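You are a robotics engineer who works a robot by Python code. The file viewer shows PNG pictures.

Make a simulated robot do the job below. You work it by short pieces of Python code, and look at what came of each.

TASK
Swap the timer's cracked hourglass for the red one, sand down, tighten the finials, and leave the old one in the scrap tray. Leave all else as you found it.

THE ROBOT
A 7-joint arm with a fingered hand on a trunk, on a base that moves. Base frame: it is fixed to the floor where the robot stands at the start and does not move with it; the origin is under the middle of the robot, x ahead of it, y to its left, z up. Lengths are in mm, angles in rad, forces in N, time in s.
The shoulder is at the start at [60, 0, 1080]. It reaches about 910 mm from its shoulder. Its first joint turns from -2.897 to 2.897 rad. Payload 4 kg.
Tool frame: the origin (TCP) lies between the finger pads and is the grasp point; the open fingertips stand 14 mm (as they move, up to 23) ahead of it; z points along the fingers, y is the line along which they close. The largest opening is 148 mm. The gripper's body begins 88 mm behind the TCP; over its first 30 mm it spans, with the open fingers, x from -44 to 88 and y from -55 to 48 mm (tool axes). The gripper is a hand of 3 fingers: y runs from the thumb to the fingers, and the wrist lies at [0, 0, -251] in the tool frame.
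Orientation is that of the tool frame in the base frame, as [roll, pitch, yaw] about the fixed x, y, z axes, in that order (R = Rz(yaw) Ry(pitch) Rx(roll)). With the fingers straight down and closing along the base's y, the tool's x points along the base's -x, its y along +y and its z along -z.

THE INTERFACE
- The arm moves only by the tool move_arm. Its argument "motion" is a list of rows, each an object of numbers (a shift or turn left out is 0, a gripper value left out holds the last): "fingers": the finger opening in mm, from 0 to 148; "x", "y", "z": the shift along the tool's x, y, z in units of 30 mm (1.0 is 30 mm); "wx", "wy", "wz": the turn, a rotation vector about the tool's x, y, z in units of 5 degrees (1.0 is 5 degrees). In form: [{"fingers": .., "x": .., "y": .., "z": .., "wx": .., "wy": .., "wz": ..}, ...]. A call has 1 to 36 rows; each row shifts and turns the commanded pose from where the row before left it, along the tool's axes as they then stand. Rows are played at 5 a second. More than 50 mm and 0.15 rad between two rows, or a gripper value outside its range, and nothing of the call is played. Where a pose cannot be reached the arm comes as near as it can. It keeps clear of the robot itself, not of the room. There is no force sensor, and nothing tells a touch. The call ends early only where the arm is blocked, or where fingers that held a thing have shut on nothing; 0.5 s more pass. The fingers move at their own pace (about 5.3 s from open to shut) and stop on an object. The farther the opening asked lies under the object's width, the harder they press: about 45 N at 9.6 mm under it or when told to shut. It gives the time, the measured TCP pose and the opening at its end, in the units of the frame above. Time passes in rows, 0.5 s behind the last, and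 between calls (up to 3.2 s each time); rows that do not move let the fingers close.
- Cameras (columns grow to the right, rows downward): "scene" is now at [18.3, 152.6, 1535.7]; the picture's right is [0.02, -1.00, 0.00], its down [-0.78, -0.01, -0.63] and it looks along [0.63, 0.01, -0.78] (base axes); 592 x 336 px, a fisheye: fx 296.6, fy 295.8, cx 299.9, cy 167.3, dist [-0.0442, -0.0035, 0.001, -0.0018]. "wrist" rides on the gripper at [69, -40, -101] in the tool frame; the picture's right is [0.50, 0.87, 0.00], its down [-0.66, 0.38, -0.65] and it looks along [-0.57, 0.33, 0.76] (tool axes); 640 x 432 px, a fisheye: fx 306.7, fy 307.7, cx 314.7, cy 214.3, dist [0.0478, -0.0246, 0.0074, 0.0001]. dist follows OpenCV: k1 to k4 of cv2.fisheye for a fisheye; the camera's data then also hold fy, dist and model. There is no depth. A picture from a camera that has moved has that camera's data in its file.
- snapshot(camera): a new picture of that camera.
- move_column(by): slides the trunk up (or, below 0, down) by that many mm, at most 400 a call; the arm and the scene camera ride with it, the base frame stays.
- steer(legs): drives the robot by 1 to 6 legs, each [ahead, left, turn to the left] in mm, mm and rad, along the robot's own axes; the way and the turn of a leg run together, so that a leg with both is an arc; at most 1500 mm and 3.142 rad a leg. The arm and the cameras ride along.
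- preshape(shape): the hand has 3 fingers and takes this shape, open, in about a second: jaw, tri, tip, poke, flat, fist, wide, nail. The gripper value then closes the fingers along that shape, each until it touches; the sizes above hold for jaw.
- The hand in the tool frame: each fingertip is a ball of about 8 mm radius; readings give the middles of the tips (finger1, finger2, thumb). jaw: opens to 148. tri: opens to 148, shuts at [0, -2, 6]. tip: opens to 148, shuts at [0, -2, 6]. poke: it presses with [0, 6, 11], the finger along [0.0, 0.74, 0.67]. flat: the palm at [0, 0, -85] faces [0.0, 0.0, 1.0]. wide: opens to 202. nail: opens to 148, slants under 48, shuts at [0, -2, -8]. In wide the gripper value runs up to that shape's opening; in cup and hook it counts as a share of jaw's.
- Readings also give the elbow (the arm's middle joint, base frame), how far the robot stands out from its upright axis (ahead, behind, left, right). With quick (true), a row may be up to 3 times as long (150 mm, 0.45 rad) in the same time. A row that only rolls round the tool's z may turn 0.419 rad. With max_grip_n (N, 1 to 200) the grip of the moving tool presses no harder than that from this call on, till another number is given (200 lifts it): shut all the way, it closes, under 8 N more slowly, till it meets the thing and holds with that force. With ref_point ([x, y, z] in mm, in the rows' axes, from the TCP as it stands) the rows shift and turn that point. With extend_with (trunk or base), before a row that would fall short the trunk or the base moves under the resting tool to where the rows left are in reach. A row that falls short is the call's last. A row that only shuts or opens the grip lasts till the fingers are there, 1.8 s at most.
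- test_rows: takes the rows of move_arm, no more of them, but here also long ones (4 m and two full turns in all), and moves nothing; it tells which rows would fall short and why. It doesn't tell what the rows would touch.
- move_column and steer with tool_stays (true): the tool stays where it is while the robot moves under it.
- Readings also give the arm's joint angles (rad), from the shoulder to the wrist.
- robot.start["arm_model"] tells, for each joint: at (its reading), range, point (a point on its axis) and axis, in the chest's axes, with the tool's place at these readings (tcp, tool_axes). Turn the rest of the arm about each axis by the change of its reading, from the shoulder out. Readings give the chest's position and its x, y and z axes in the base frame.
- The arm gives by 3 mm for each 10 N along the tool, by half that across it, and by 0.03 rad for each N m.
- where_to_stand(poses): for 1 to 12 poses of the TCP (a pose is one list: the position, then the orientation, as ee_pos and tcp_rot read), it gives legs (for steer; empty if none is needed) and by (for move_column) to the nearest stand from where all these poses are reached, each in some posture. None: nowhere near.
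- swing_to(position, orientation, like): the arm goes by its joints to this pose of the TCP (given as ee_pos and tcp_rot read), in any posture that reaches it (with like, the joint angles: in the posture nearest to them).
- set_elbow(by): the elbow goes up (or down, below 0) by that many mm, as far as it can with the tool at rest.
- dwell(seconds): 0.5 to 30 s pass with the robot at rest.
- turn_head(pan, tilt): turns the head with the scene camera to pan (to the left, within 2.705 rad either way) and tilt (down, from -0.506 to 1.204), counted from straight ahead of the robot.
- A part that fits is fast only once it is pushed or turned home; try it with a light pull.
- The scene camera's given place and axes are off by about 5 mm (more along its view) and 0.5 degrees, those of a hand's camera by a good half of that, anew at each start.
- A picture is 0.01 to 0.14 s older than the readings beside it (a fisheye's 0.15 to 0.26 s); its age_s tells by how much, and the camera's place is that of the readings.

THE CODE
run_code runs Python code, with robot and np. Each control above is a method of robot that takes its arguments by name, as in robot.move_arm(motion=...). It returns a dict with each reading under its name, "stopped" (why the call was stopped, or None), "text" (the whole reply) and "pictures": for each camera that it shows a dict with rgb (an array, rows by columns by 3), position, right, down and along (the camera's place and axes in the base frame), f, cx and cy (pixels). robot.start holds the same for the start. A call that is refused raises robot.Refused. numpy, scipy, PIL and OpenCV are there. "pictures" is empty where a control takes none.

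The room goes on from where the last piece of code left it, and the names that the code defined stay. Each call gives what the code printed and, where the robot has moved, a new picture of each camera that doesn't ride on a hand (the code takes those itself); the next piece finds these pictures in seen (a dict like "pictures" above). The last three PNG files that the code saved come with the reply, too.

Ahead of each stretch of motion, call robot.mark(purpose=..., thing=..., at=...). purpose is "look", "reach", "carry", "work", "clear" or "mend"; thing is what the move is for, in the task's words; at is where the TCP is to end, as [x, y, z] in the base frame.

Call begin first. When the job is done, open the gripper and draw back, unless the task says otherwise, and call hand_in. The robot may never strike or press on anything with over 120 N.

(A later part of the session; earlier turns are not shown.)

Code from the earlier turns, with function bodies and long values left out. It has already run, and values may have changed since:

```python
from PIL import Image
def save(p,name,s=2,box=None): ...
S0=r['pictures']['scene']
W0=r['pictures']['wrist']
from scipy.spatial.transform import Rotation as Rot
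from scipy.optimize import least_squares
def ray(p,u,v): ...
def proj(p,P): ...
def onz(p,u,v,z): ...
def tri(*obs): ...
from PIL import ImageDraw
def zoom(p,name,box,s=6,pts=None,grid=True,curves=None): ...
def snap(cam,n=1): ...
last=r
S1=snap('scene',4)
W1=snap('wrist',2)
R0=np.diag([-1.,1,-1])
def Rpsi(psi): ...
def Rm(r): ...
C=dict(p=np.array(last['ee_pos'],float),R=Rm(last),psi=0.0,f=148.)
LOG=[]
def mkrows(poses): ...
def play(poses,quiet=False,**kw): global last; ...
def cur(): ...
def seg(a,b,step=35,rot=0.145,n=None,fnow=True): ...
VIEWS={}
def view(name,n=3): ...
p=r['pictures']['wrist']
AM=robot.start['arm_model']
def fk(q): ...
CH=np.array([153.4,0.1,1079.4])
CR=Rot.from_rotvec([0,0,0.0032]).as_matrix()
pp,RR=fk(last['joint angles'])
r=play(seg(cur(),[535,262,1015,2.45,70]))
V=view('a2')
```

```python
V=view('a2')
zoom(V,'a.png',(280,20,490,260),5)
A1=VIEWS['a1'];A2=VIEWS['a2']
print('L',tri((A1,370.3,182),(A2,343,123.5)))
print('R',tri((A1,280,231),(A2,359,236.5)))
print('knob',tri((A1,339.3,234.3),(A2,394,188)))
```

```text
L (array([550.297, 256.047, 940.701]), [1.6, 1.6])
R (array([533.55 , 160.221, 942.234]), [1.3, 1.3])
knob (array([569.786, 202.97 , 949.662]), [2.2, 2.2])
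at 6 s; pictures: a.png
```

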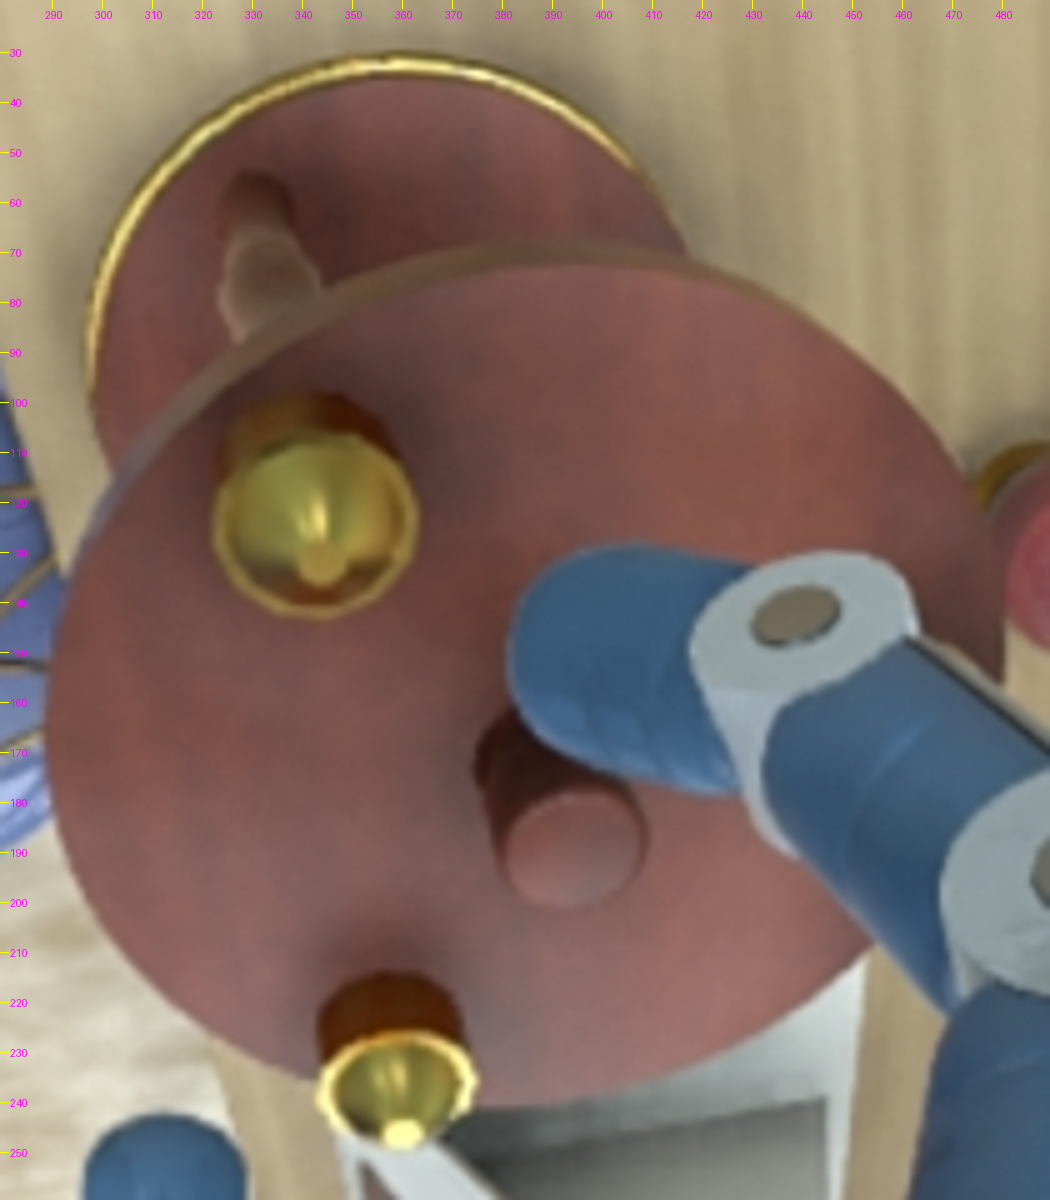

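```python
robot.mark(purpose='reach',thing='left finial',at=[550,256,938])
r=play(seg(cur(),[550,256,985,3.55,48]))
_=snap('wrist'); V=view('a3'); save(V,'a.png',2); print(r['text'])
```

```text
t 8.0 cmd [550. 256. 985.] psi 3.55 err [-1.1 -2.2 -1.8] rot [-0.001  0.005 -0.002] w 48.9 q7 2.709 stop None
clock: 8.0
ee_pos: [548.9, 253.8, 983.2]
tcp_rot: [3.139, 0.004, -0.41]
width: 48.9
shape: jaw
fingertips: [[27.2, 15.5, 5.9], [-26.6, 15.6, 5.9], [-0.1, -32.1, 6.3]]
joint angles: [-0.421, 0.316, 0.262, 1.874, -0.094, 0.967, 2.709]
elbow: [336.1, 65.4, 1389.8]
joints allow a turn about the tool's z of: [0.349, -6.283]
trunk travel left (down, up): [-515.0, 75.0]
robot x, y, heading: [154.2, 2.3, 0.001]
stands out: [506.0, 289.0, 330.0, 262.0]
chest position: [152.7, 0.5, 1079.0]
chest axes: [[1.0, 0.0032, -0.0001], [-0.0032, 1.0, -0.0001], [0.0001, 0.0001, 1.0]]
head pan, tilt: [0.019, 0.888]
at 8 s; pictures: scene, a.png
```

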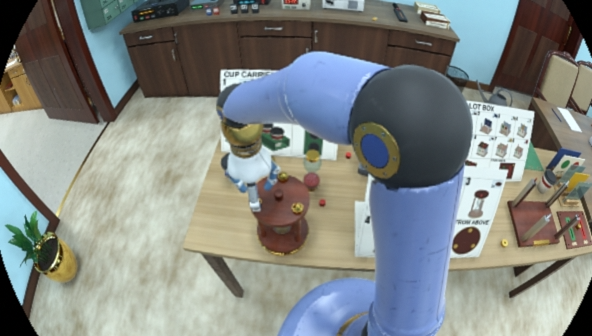

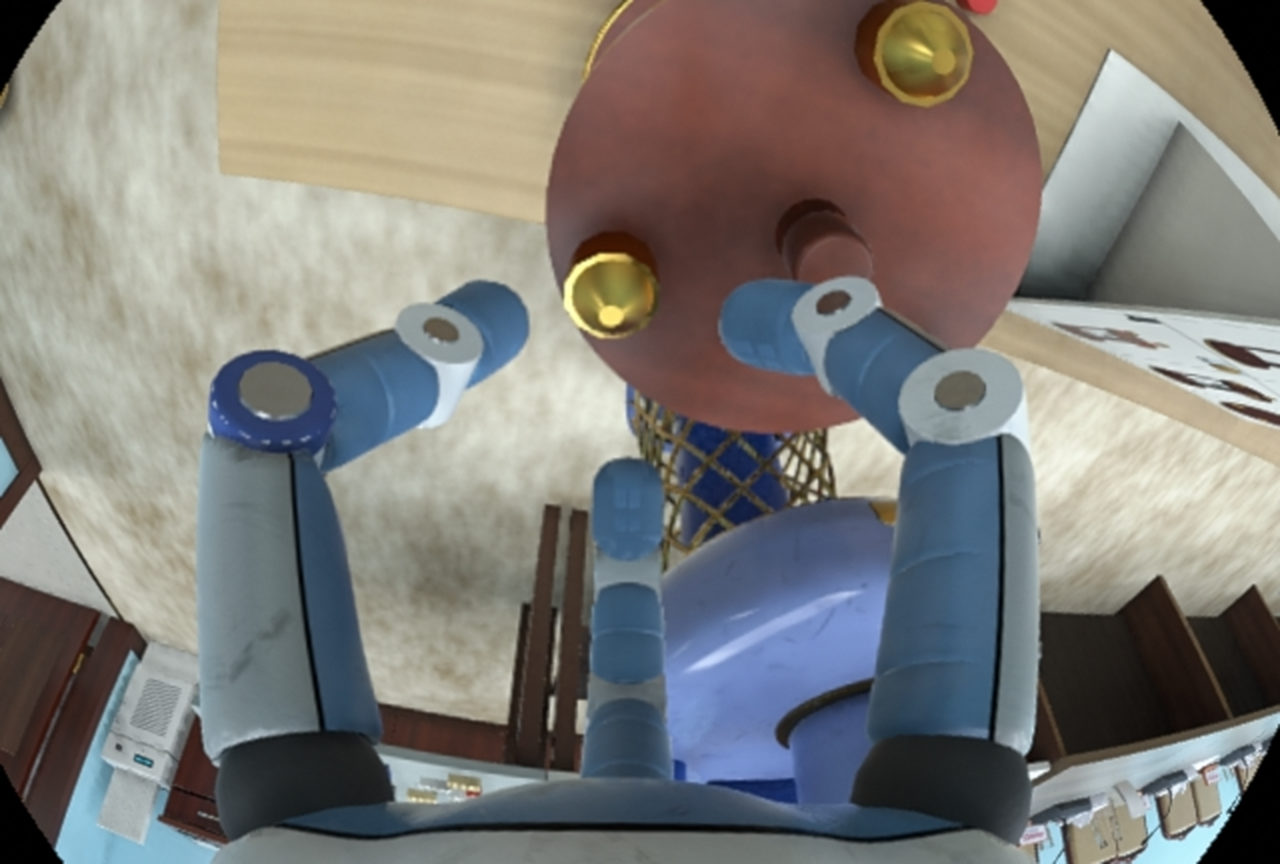

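```python
A3=view('a3')
zoom(A3,'a.png',(210,0,540,290),4)
zoom(A3,'b.png',(270,105,345,180),12)
zoom(A3,'c.png',(420,0,495,65),12)
```

```text
at 8 s; pictures: a.png, b.png, c.png
```

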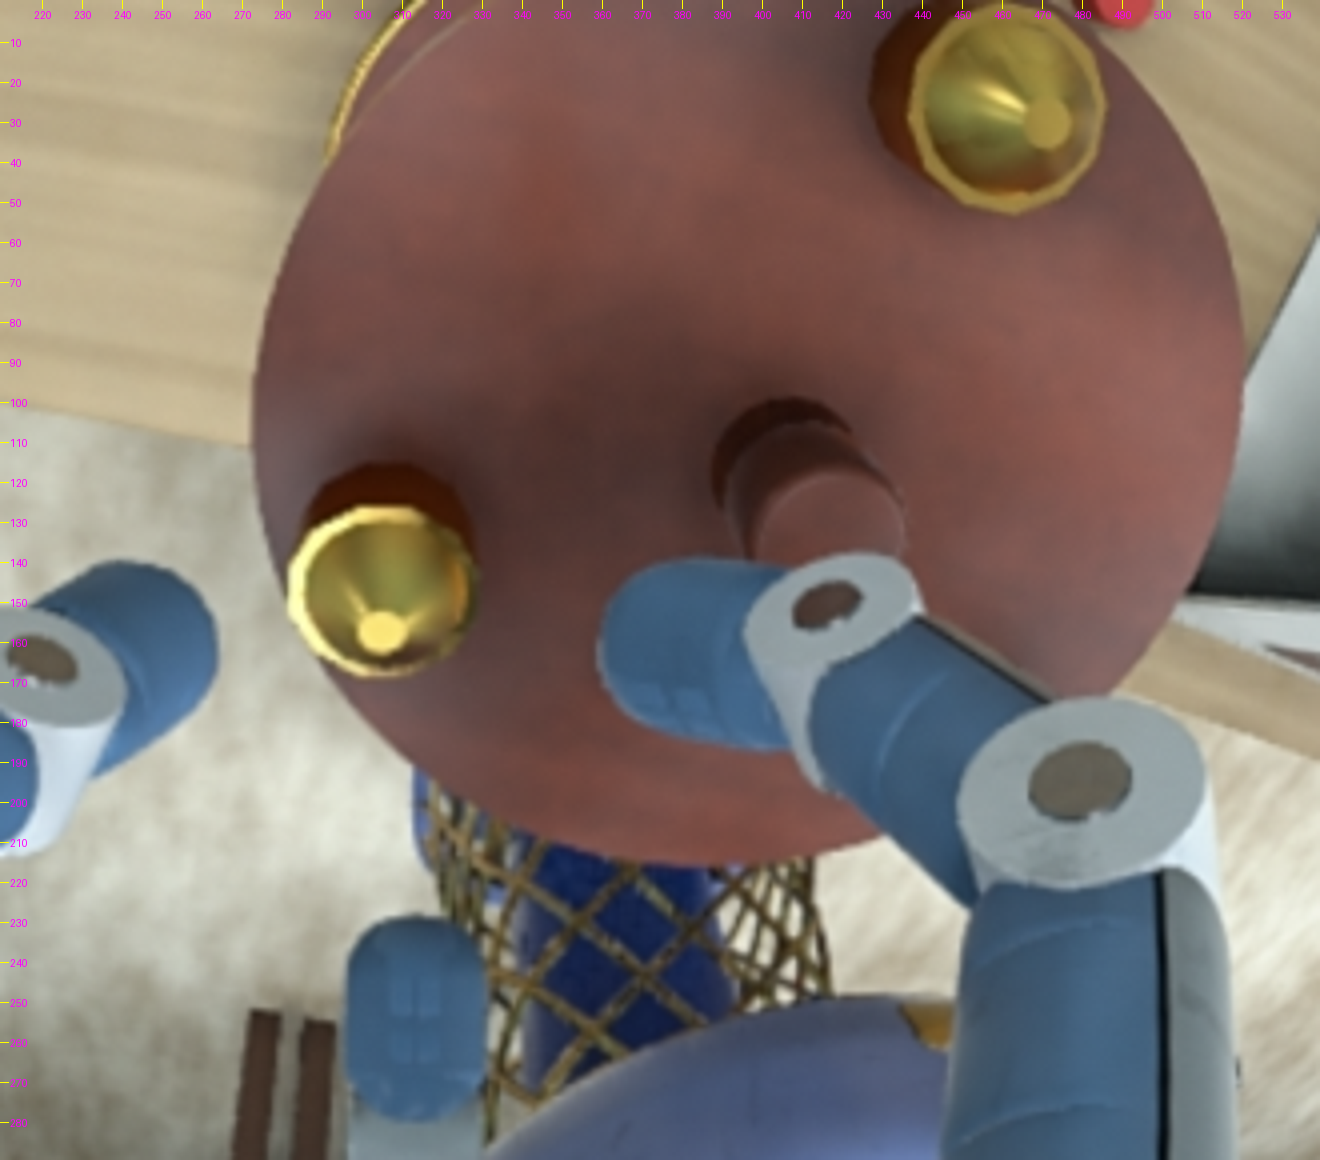

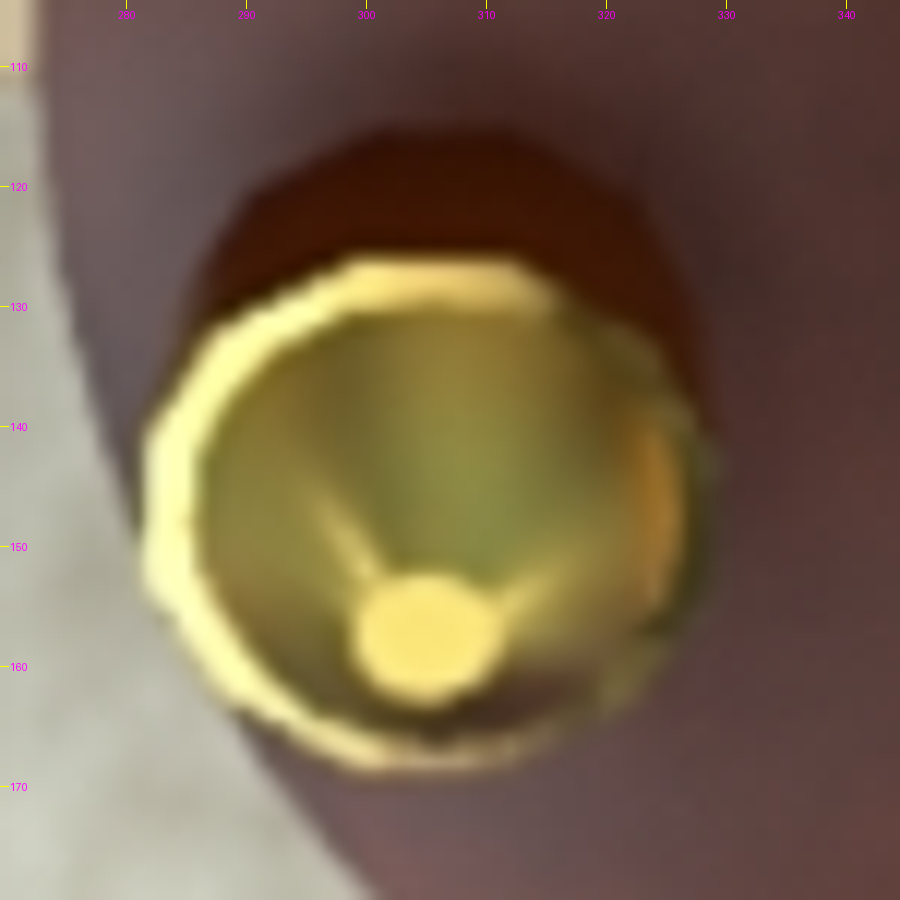

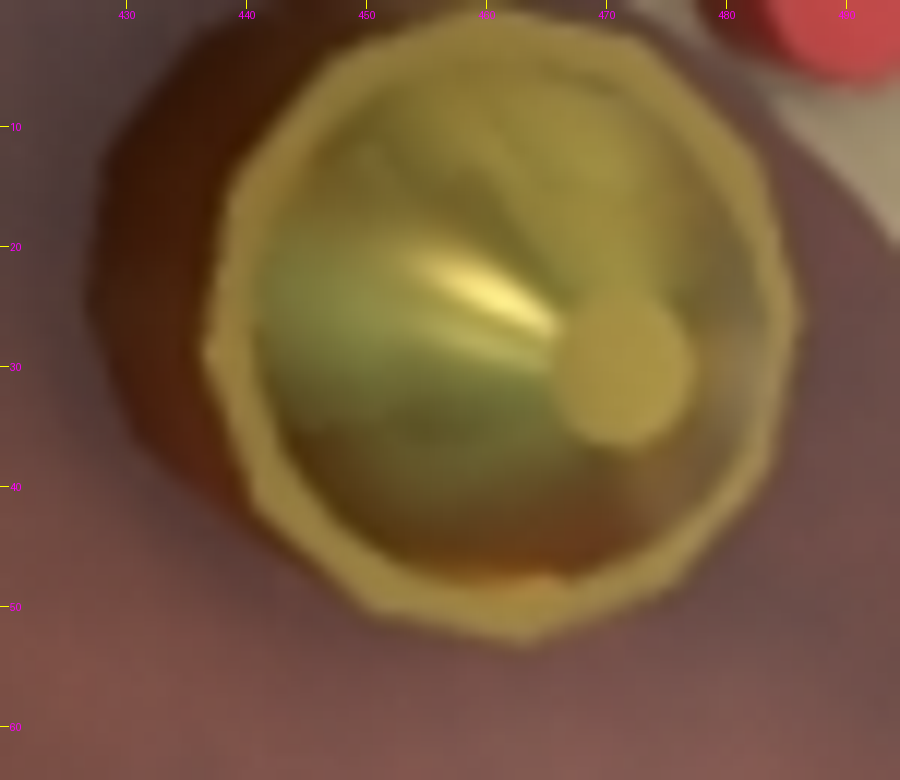

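```python
from scipy.ndimage import map_coordinates, gaussian_filter
HP=np.array([68.8,-39.7,-101.]); _r=np.array([.5,.866,0]);_a=np.array([-.5665,.327,.7564]);_r/=np.linalg.norm(_r);_a-=_r*(_a@_r);_a/=np.linalg.norm(_a);HR=np.c_[_r,np.cross(_a,_r),_a]
def toolprior(v):
    Rc=np.c_[v['right'],v['down'],v['along']]; R1=Rot.from_matrix(Rc@HR.T)
    pp,RR=fk(v['q']); R=Rot.concatenate([R1,Rot.from_matrix(v['mR']),Rot.from_matrix(CR@RR)]).mean().as_matrix()
    ps=np.array([v['position']-R@HP,v['mp'],CH+CR@pp])
    return ps.mean(0),R
PAR={};PRI={};OBS=[]
def par(n,v,s=None):
    PAR[n]=float(v)
    if s: PRI[n]=(float(v),s)
for i in range(3): par('hp%d'%i,0,1.8); par('hr%d'%i,0,0.004)
def addview(n,sp=0.7,sr=0.002):
    v=VIEWS[n]; v['tp'],v['tR']=toolprior(v)
    for i in range(3): par(n+'.p%d'%i,0,sp); par(n+'.r%d'%i,0,sr)
def g3(P,n): return np.array([P[n+str(i)] for i in range(3)])
def tool(n,P=None):
    P=P or PAR; v=VIEWS[n]
    return v['tp']+g3(P,n+'.p'),Rot.from_rotvec(g3(P,n+'.r')).as_matrix()@v['tR']
def camat(p,R,v,P=None):
    P=P or PAR
    Rc=R@Rot.from_rotvec(g3(P,'hr')).as_matrix()@HR; c=dict(v); c.update(position=p+R@(HP+g3(P,'hp')),right=Rc[:,0],down=Rc[:,1],along=Rc[:,2]); return c
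def cam(n,P=None): return camat(*tool(n,P),VIEWS[n],P)
def tcam(n,P=None): return camat(np.zeros(3),np.eye(3),VIEWS[n],P)
IDC=dict(W0); IDC.update(position=np.zeros(3),right=np.array([1.,0,0]),down=np.array([0,1.,0]),along=np.array([0,0,1.]))
def crays(px): return np.array([ray(IDC,u,v)[1] for u,v in px])
def ev(e,P=None): return np.array(eval(e,{'np':np},P or PAR),float)
def obs_pt(n,e,u,v,s=0.6,tf=False): OBS.append(dict(n=n,k='pt',e=e,px=np.array([u,v]),s=s,tf=tf))
def obs_c(n,e,px,s=0.6,tf=False):
    px=np.array(px,float); OBS.append(dict(n=n,k='c',e=e,px=px,s=s,tf=tf,d=[crays(px),crays(px+[.5,0]),crays(px+[0,.5])]))
def ores(o,P,cams):
    key=(o['n'],o['tf'])
    if key not in cams: cams[key]=(tcam if o['tf'] else cam)(o['n'],P)
    c=cams[key]; g=ev(o['e'],P)
    if o['k']=='pt': return proj(c,g)[0]-o['px']
    Rc=np.c_[c['right'],c['down'],c['along']]; f=[]
    for d in o['d']:
        d=d@Rc.T; X=c['position']+d*((g[2]-c['position'][2])/d[:,2])[:,None]; f.append(np.hypot(X[:,0]-g[0],X[:,1]-g[1])-g[3])
    return f[0]/(2*np.hypot(f[1]-f[0],f[2]-f[0]))
def solve(names=None,obs=None,show=True):
    names=list(names or PAR); obs=obs if obs is not None else OBS
    sc=np.array([0.002 if ('.r' in n or n.startswith('hr')) else 1 for n in names])
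    def f(x):
        P=dict(PAR);P.update(zip(names,x*sc));cams={}
        return np.concatenate([ores(o,P,cams)/o['s'] for o in obs]+[[(P[n]-PRI[n][0])/PRI[n][1] if n in PRI else (P[n]-PAR[n])/100 for n in names]])
    s=least_squares(f,np.array([PAR[n] for n in names])/sc,loss='soft_l1',f_scale=2)
    PAR.update(zip(names,s.x*sc)); sd=dict(zip(names,np.sqrt(np.diag(np.linalg.inv(s.jac.T@s.jac)))*sc))
    if show:
        print('cost',round(s.cost,1),' '.join('%s=%.2f(%.2f)'%(n,PAR[n]*(1000 if n.startswith('hr') else 1),sd[n]*(1000 if n.startswith('hr') else 1)) for n in names if '.' not in n))
    return sd
def circ(g,a=None):
    a=np.linspace(0,2*np.pi,73) if a is None else a
    return np.c_[g[0]+g[3]*np.cos(a),g[1]+g[3]*np.sin(a),np.full(len(a),g[2])]
for n in ('a1','a2','a3'): addview(n)
for n,v in dict(Lx=550,Ly=256,Rx=533,Ry=160,Bx=626,By=190,zs=941,zf=950,zt=928,rf=11,Kx=570,Ky=203,zk=950,rk=9,Px=570,Py=203,rp=72,zb=916,z0=725,r0=75).items(): par(n,v)
obs_pt('a3','Lx,Ly,zf',305,157.6); obs_pt('a3','Bx,By,zf',471.2,30.3)
obs_c('a3','Lx,Ly,zs,rf',[(281.4,147),(305,125.9),(329.3,148),(305,168.7),(289,131),(322,131.5),(289,163.5),(322,162.8)])
obs_c('a3','Lx,Ly,zt,rf',[(306,115),(291,120.5),(322,120.5)])
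obs_c('a3','Bx,By,zs,rf',[(436.7,28),(486,26),(463,53),(461,0.4),(445.5,46),(480,43.5),(443,9),(478,7.5)])
obs_c('a3','Bx,By,zt,rf',[(426.8,24),(431,36),(431,8)])
obs_c('a3','Px,Py,zt,rp',[(272.5,105),(283,57),(312,190),(385,215.5),(425,209),(520.3,88),(505,148),(502,28),(345,210)])
obs_c('a3','Kx,Ky,zk,rk',[(398,137),(418,116.3),(435.5,132),(404,122)],1)
obs_pt('a2','Lx,Ly,zf',343.5,132.3); obs_pt('a2','Rx,Ry,zf',360,246.3)
obs_c('a2','Lx,Ly,zs,rf',[(322,124),(363,123),(342,143.2),(343,105.8)])
obs_c('a2','Lx,Ly,zt,rf',[(341,97.8)]); obs_c('a2','Rx,Ry,zt,rf',[(358,213.7),(346,218.5),(369.5,218)])
obs_c('a2','Rx,Ry,zs,rf',[(342.7,238),(375,235.5),(359,225.7)])
obs_pt('a2','Kx,Ky,zk',394.3,189)
obs_c('a2','Kx,Ky,zk,rk',[(380,190),(408.5,187),(393,201),(395,177.3)])
obs_c('a2','Px,Py,zt,rp',[(288.3,165),(320,225.5),(380,241),(440,219),(452,210),(480,145),(395,72),(340,82),(465,106)])
obs_c('a1','Lx,Ly,zs,rf',[(355.3,183),(385,182),(370,170.3)]); obs_c('a1','Lx,Ly,zt,rf',[(368,161.5)])
obs_c('a1','Rx,Ry,zs,rf',[(267.3,230),(292.3,232),(280,222.7)]); obs_c('a1','Rx,Ry,zt,rf',[(280,213)])
obs_c('a1','Bx,By,zs,rf',[(356.5,259),(379,258),(368,251.7)]); obs_c('a1','Bx,By,zt,rf',[(367,242.3)])
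obs_pt('a1','Kx,Ky,zk',339.3,234.3)
obs_c('a1','Px,Py,zt,rp',[(263,210),(412.3,205),(335,266),(345,151),(290,255),(400,237),(300,163)])
obs_c('a1','Px,Py,z0,r0',[(331,83.7),(277.5,130),(290,99),(372,99)]); obs_c('a2','Px,Py,z0,r0',[(360,29.7),(296.3,90),(315,48),(400,43.5)]); obs_c('a3','Px,Py,z0,r0',[(291,33),(302,9)])
sd=solve()
for n in ('a1','a2','a3'):
    p,R=tool(n); print(n,p,g3(PAR,n+'.p'),g3(PAR,n+'.r'),'z',R[:,2])
print([(o['n'],o['e'],round(float(np.abs(ores(o,PAR,{})).max()),1)) for o in OBS])
cs=[circ(ev(e)) for e in ['Lx,Ly,zs,rf','Lx,Ly,zt,rf','Rx,Ry,zs,rf','Bx,By,zs,rf','Px,Py,zt,rp','Kx,Ky,zk,rk','Kx,Ky,zt,rk','Px,Py,z0,r0']]
zoom(cam('a3'),'a.png',(210,0,540,290),4,curves=cs)
zoom(tcam('a3'),'b.png',(210,110,420,290),6,pts=np.r_[A3['tips'],[[0,0,6],[0,0,40]]],curves=[circ(np.r_[t,8]) for t in A3['tips']])
```

```text
cost 46.0 hp0=1.79(1.41) hr0=-1.66(2.56) hp1=0.53(1.03) hr1=1.04(2.46) hp2=0.00(1.80) hr2=-1.16(3.93) Lx=552.14(0.73) Ly=257.80(0.62) Rx=535.94(0.75) Ry=160.98(1.25) Bx=626.81(1.53) By=194.50(1.00) zs=942.61(2.85) zf=952.46(2.76) zt=928.06(2.99) rf=12.55(0.18) Kx=571.90(0.93) Ky=204.81(0.91) zk=950.56(2.86) rk=9.82(0.23) Px=571.65(0.92) Py=204.97(0.81) rp=72.91(0.95) zb=916.00(100.00) z0=747.69(5.53) r0=77.01(1.08)
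a1 [ 472.211  269.73  1050.232] [-0.166  0.391 -0.814] [ 0.001 -0.001 -0.002] z [-0.005 -0.003 -1.   ]
a2 [ 534.129  261.523 1014.634] [-0.074 -0.486  0.597] [0. 0. 0.] z [-0.006  0.    -1.   ]
a3 [548.964 254.38  983.16 ] [0.242 0.082 0.154] [0.001 0.    0.002] z [-0.004  0.001 -1.   ]
[('a3', 'Lx,Ly,zf', 0.2), ('a3', 'Bx,By,zf', 0.2), ('a3', 'Lx,Ly,zs,rf', 0.9), ('a3', 'Lx,Ly,zt,rf', 0.2), ('a3', 'Bx,By,zs,rf', 0.4), ('a3', 'Bx,By,zt,rf', 0.2), ('a3', 'Px,Py,zt,rp', 1.4), ('a3', 'Kx,Ky,zk,rk', 0.7), ('a2', 'Lx,Ly,zf', 0.5), ('a2', 'Rx,Ry,zf', 0.3), ('a2', 'Lx,Ly,zs,rf', 0.4), ('a2', 'Lx,Ly,zt,rf', 0.4), ('a2', 'Rx,Ry,zt,rf', 0.3), ('a2', 'Rx,Ry,zs,rf', 0.8), ('a2', 'Kx,Ky,zk', 0.4), ('a2', 'Kx,Ky,zk,rk', 0.3), ('a2', 'Px,Py,zt,rp', 4.2), ('a1', 'Lx,Ly,zs,rf', 0.4), ('a1', 'Lx,Ly,zt,rf', 0.1), ('a1', 'Rx,Ry,zs,rf', 0.8), ('a1', 'Rx,Ry,zt,rf', 0.8), ('a1', 'Bx,By,zs,rf', 1.2), ('a1', 'Bx,By,zt,rf', 0.2), ('a1', 'Kx,Ky,zk', 0.4), ('a1', 'Px,Py,zt,rp', 2.1), ('a1', 'Px,Py,z0,r0', 1.5), ('a2', 'Px,Py,z0,r0', 0.9), ('a3', 'Px,Py,z0,r0', 0.4)]
at 8 s; pictures: a.png, b.png
```

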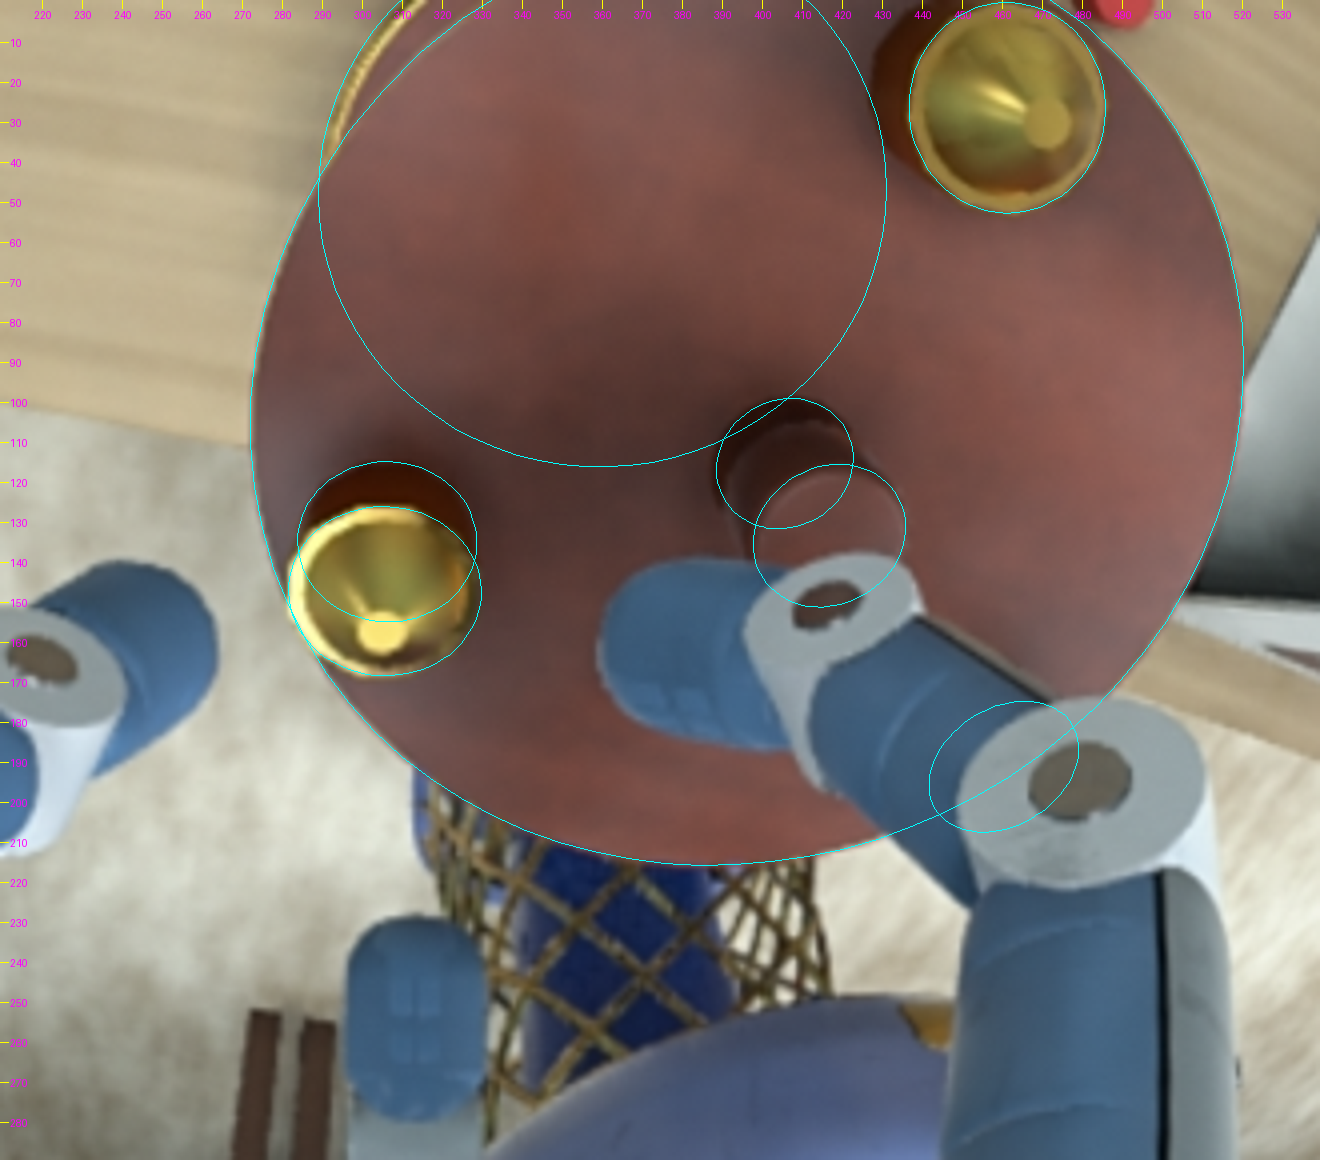

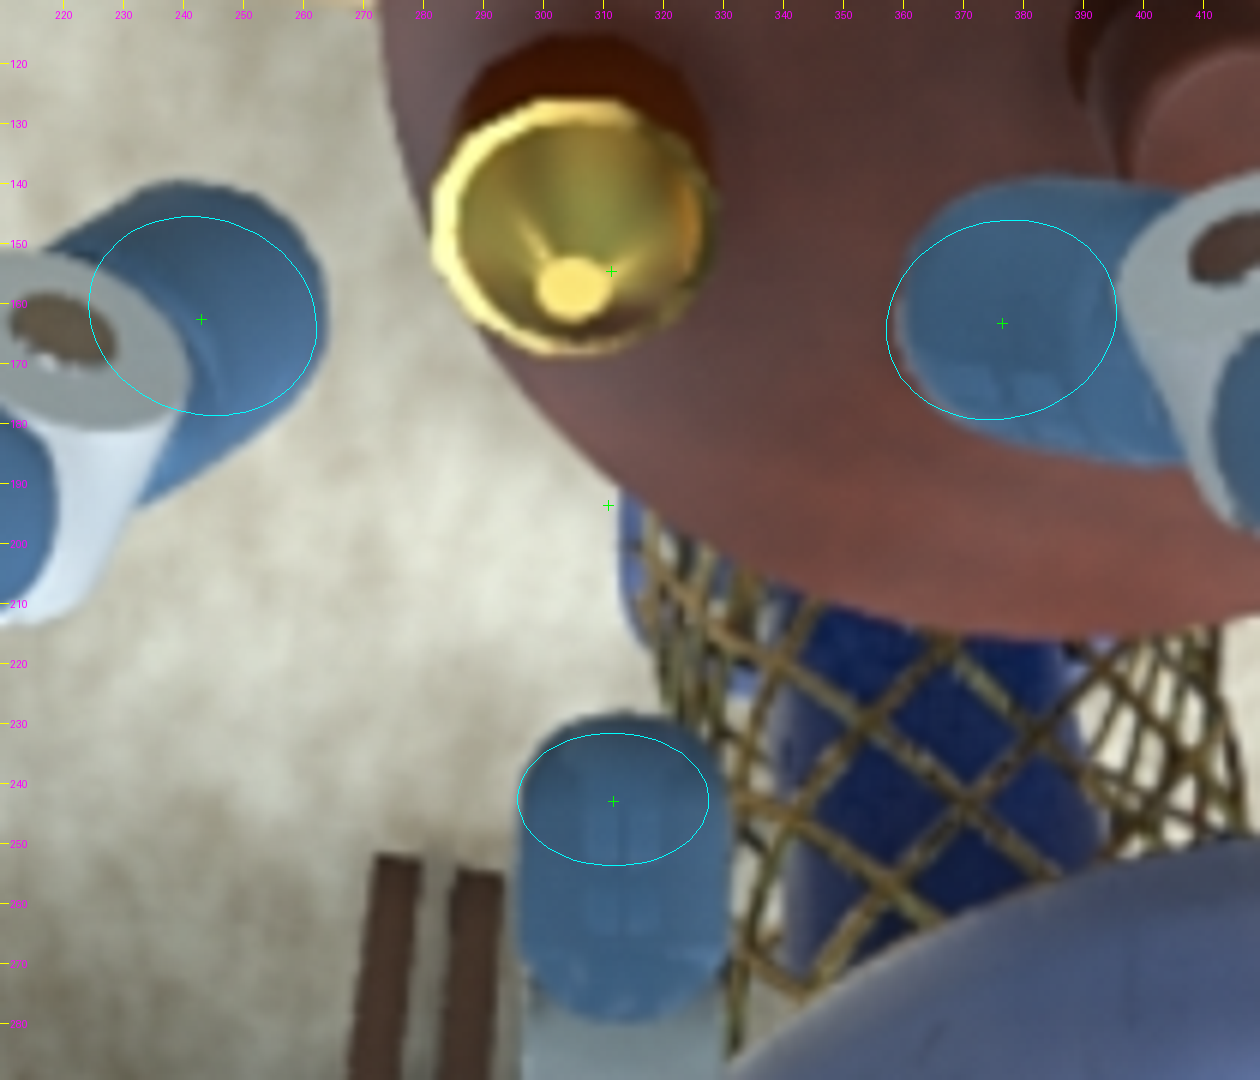

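```python
def edge_search(img,pts,nrm,w=4,sig=0.6,fn=None):
    im=gaussian_filter(img.astype(float),(sig,sig,0)); t=np.arange(-w,w+1e-6,0.1); out=[];st=[]
    for p,n in zip(pts,nrm):
        q=p+t[:,None]*n
        prof=np.stack([map_coordinates(im[...,c],[q[:,1],q[:,0]],order=1,mode='nearest') for c in range(3)],1)
        prof=gaussian_filter(prof,(5,0),mode='nearest'); g=np.gradient(prof,axis=0)*10
        m=np.linalg.norm(g,axis=1) if fn is None else fn(g); i=np.argmax(m); out.append(q[i]); st.append(m[i] if 5<i<len(t)-6 else 0)
    return np.array(out),np.array(st)
W0['tips']=np.array(robot.start['fingertips']); VIEWS['w0']=W0
_ores=ores
def ores(o,P,cams):
    if o['k']!='s': return _ores(o,P,cams)
    key=(o['n'],True)
    if key not in cams: cams[key]=tcam(o['n'],P)
    c=cams[key];g=ev(o['e'],P);Rc=np.c_[c['right'],c['down'],c['along']];d=o['d']@Rc.T;v=g[:3]-c['position'];L=np.linalg.norm(v)
    return (np.arccos(d@v/L)-np.arcsin(g[3]/L))*307
par('rt',8.3,0.5)
ims=[]
for n in ('w0','a1','a2','a3'):
    c=tcam(n); im=Image.fromarray(c['rgb']).resize((1920,1296),Image.BICUBIC); dr=ImageDraw.Draw(im)
    for i,t in enumerate(VIEWS[n]['tips']):
        rad=np.hypot(t[0],t[1]); a=np.radians([30,150,270][i]); t=np.array([rad*np.cos(a),rad*np.sin(a),6.0])
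        v=t-c['position'];L=np.linalg.norm(v);v/=L;e1=np.cross(c['down'],v);e1/=np.linalg.norm(e1);e2=np.cross(v,e1)
        mid={0:{'w0':240,'a1':215,'a2':200,'a3':190}[n],1:270,2:{'w0':300,'a1':315,'a2':325,'a3':330}[n]}[i]
        an=np.radians(mid+np.linspace(-60,60,9)); dirs=np.cos(an)[:,None]*e1+np.sin(an)[:,None]*e2
        p0=proj(c,t+8.3*dirs);p1=proj(c,t+9*dirs);nr=p1-p0;nr/=np.linalg.norm(nr,axis=1)[:,None]
        q,st=edge_search(c['rgb'],p0,nr,5,fn=lambda g:g[:,0]-0.5*g[:,2]); q=q[st>4]
        par('%s.t%d'%(n,i),rad,0.3)
        OBS.append(dict(n=n,k='s',e='P_%s_%d*%f,P_%s_%d*%f,6.0,rt'%(n,i,np.cos(a),n,i,np.sin(a)),px=q,d=crays(q),s=1.2,tf=True)); par('P_%s_%d'%(n,i),rad,0.3); del PAR['%s.t%d'%(n,i)]
        for u,w in q: dr.ellipse([3*u,3*w,3*u+3,3*w+3],fill='red')
    ims.append(im.crop((300,240,1620,960)).resize((880,480)))
M=Image.new('RGB',(1760,960)); [M.paste(m,(880*(i%2),480*(i//2))) for i,m in enumerate(ims)]; M.save('a.png')
sd=solve()
for o in OBS:
    if o['k']=='s': print(o['n'],ores(o,PAR,{}).round(1))
```

```text
cost 71.7 hp0=1.02(0.30) hr0=-1.35(2.28) hp1=0.72(0.34) hr1=2.57(2.09) hp2=-0.00(0.48) hr2=1.81(1.57) Lx=551.74(0.47) Ly=257.77(0.53) Rx=535.30(0.56) Ry=161.42(0.89) Bx=625.89(0.65) By=194.48(0.76) zs=943.17(1.01) zf=952.98(1.00) zt=928.63(1.09) rf=12.50(0.10) Kx=571.23(0.53) Ky=204.95(0.79) zk=951.10(1.14) rk=9.78(0.19) Px=571.05(0.54) Py=205.09(0.69) rp=72.61(0.40) zb=916.00(100.00) z0=748.24(3.44) r0=76.77(0.63) rt=8.54(0.15) P_w0_0=82.09(0.28) P_w0_1=81.77(0.28) P_w0_2=81.79(0.25) P_a1_0=63.33(0.23) P_a1_1=63.68(0.26) P_a1_2=62.90(0.23) P_a2_0=42.86(0.28) P_a2_1=42.43(0.25) P_a2_2=42.92(0.25) P_a3_0=32.29(0.30) P_a3_1=31.83(0.37) P_a3_2=32.18(0.22)
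w0 [ 0.8  0.9  0.5  0.6  0.3 -0.2 -0.3 -0.4  0.3]
w0 [ 0.2  0.5 -0.2 -0.   0.1  0.2  0.2  0.5  0.8]
w0 [ 0.5 -0.3 -0.4 -0.4  0.1  0.3  0.2  0.4  0.3]
a1 [ 0.6  0.2 -0.2 -0.5 -0.7 -0.3 -0.5 -0.3 -0.1]
a1 [ 0.2  0.3 -0.3 -0.4  0.2  0.  -0.   0.7  0.9]
a1 [ 0.2 -0.2 -0.2 -0.3 -0.2 -0.1 -0.2 -0.2  0. ]
a2 [0.  0.4 0.8 0.6 0.8 1.2 0.9 0.7 0.4]
a2 [ 0.5  0.3 -0.3 -0.5 -0.8 -0.7 -0.3  0.3  0.4]
a2 [ 1.7  2.4  0.  -0.4 -0.  -0.7 -0.4]
a3 [-0.3 -0.2 -0.6 -0.8 -1.1 -0.7 -0.1 -0.2 -0. ]
a3 [-0.9 -0.9 -1.2 -1.5 -1.8 -1.4 -0.9  0.8  0.7]
a3 [ 0.6  0.4  0.1  0.2 -0.2 -0.3 -0.1  0.1 -0. ]
at 8 s; pictures: a.png
```

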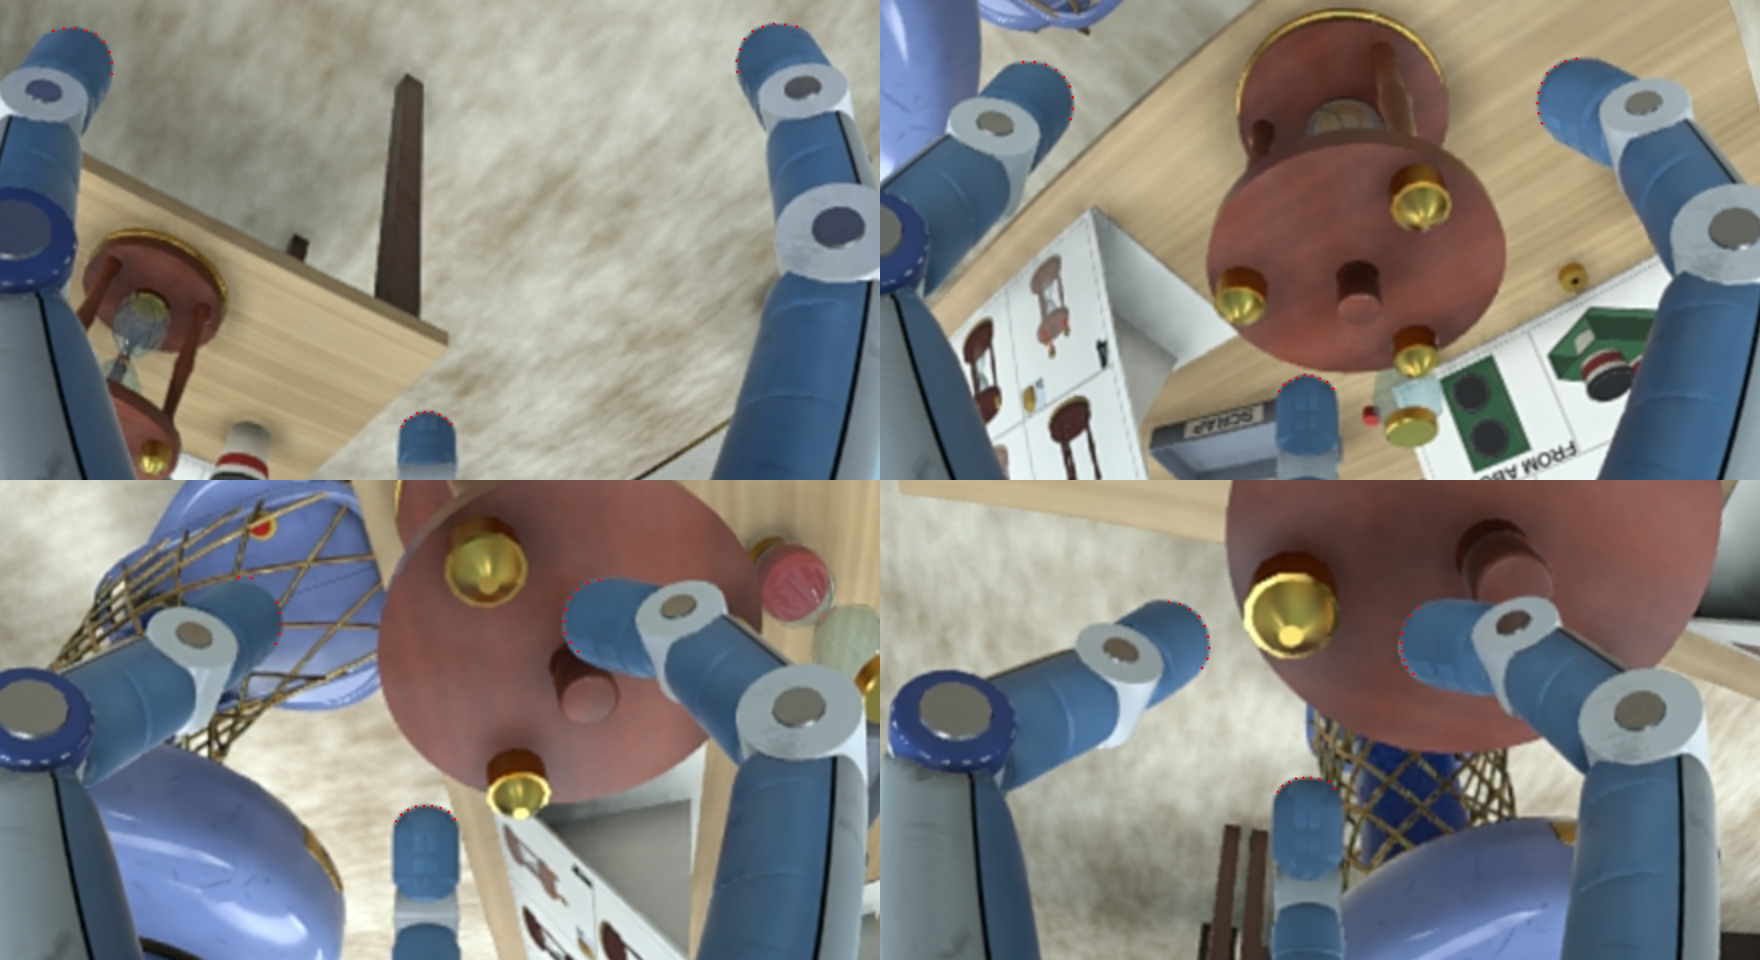

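```python
def fingerpt(n,u,v,off=10):
    o,d=ray(tcam(n),u,v); nrm=np.array([0.5,-0.866,0]); X=o+d*(off-o@nrm)/(d@nrm); return X@np.array([.866,.5,0]),X[2]
print('a3 distal',fingerpt('a3',416,151,9),'mid',fingerpt('a3',479,195,10)); print('a2',fingerpt('a2',438.5,142.5,9),fingerpt('a2',499.5,193.5,10))
def sync(n):
    p,R=tool(n); print('sync',p-C['p'],Rot.from_matrix(R@C['R'].T).as_rotvec()); C['p']=p.copy(); C['R']=R.copy()
sync('a3')
robot.mark(purpose='reach',thing='left finial',at=[552,258,946])
r=play(seg(cur(),[551.7,257.8,958,3.65,38],n=3)+seg([551.7,257.8,958,3.65,38],[551.7,257.8,946,3.7,38],n=3))
_=snap('wrist'); V=view('a4'); addview('a4'); print(tool('a4'))
def model(): return [circ(ev(e)) for e in ['Lx,Ly,zs,rf','Lx,Ly,zt,rf','Rx,Ry,zs,rf','Bx,By,zs,rf','Px,Py,zt,rp','Kx,Ky,zk,rk','Kx,Ky,zt,rk','Px,Py,z0,r0']]
zoom(cam('a4'),'a.png',(190,40,560,330),4,curves=model(),pts=[ev('Lx,Ly,zf')])
```

```text
a3 distal (np.float64(46.46799544415736), np.float64(-11.525624175777466)) mid (np.float64(55.90160402943844), np.float64(-43.34233899116319))
a2 (np.float64(54.675334861348745), np.float64(-12.392245052248626)) (np.float64(60.75683631232239), np.float64(-45.771284936214094))
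sync [-1.201 -1.975 -1.81 ] [ 0.002  0.005 -0.   ]
t 9.5 cmd [551.7 257.8 946. ] psi 3.70 err [-0.2 -0.3  1.5] rot [-0.004 -0.008  0.002] w 37.5 q7 2.897 stop None
(array([551.283, 257.366, 947.037]), array([[ 0.849, -0.528,  0.008],
       [-0.528, -0.849, -0.003],
       [ 0.009, -0.001, -1.   ]]))
at 9 s; pictures: scene, a.png
```

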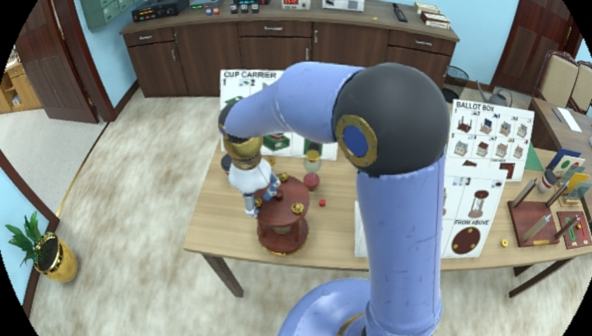

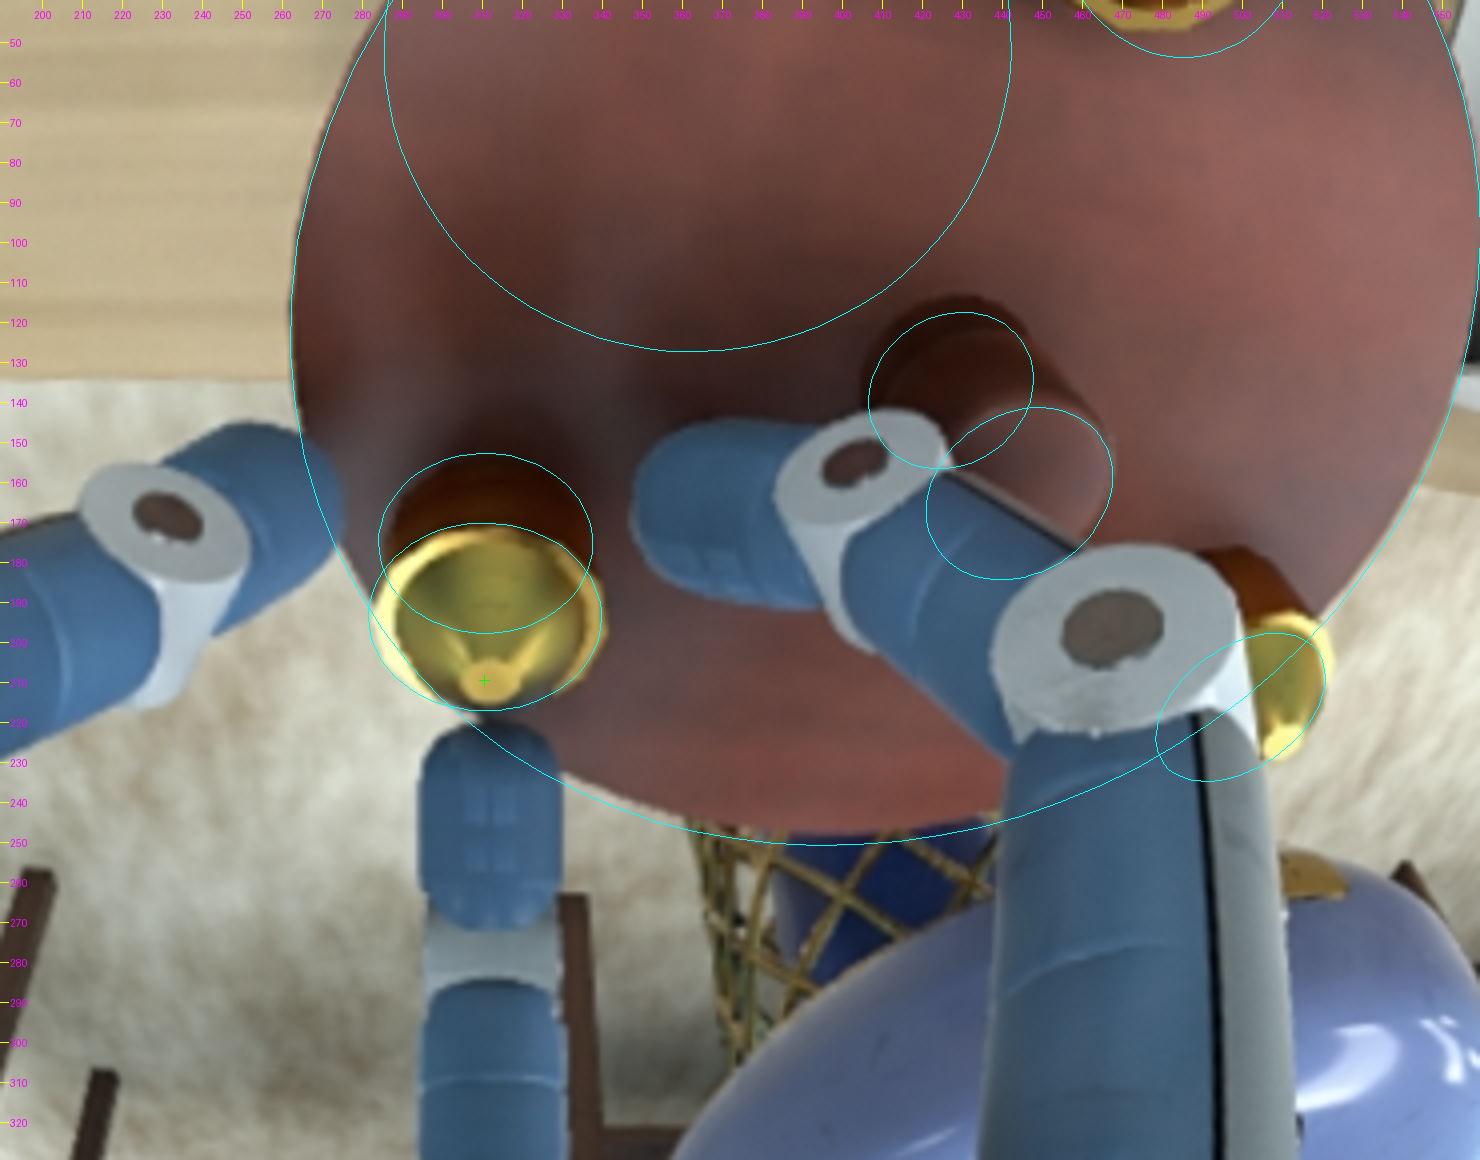

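```python
A4=VIEWS['a4']
print('distal',fingerpt('a4',403,155.5,9),'mid',fingerpt('a4',467.5,196.5,10), A4['tips'])
print('joint rim',[np.round(fingerpt('a4',u,v,9),1) for u,v in [(383,162),(410,141.5),(426,152),(395,173)]])
c=cam('a4')
print('L',onz(c,312,209.7,PAR['zf']),'R',onz(c,510,225.5,PAR['zf']))
print('table edge a4',onz(c,200,134,745),onz(c,260,134.7,745),' a3',onz(cam('a3'),215,101,745),onz(cam('a3'),271,111,745),onz(cam('a3'),112,87,745))
save(A4,'a.png',2)
S2=snap('scene',6); zoom(S2,'b.png',(225,150,335,265),9)
```

```text
distal (np.float64(41.74812979553191), np.float64(-10.763711144751696)) mid (np.float64(53.03656020080039), np.float64(-42.17350329299909)) [[ 23.9  12.6   6.7]
 [-22.6  13.4   6. ]
 [  0.3 -27.    5.7]]
joint rim [array([34.4, -9.3]), array([46.2, -4.3]), array([ 49.3, -14.5]), array([ 37. , -18.2])]
L [551.687 257.22  952.978] R [538.437 161.713 952.978]
table edge a4 [494.973 385.012 745.   ] [488.475 316.739 745.   ]  a3 [497.175 364.375 745.   ] [488.685 297.213 745.   ] [515.957 503.238 745.   ]
at 9 s; pictures: a.png, b.png
```

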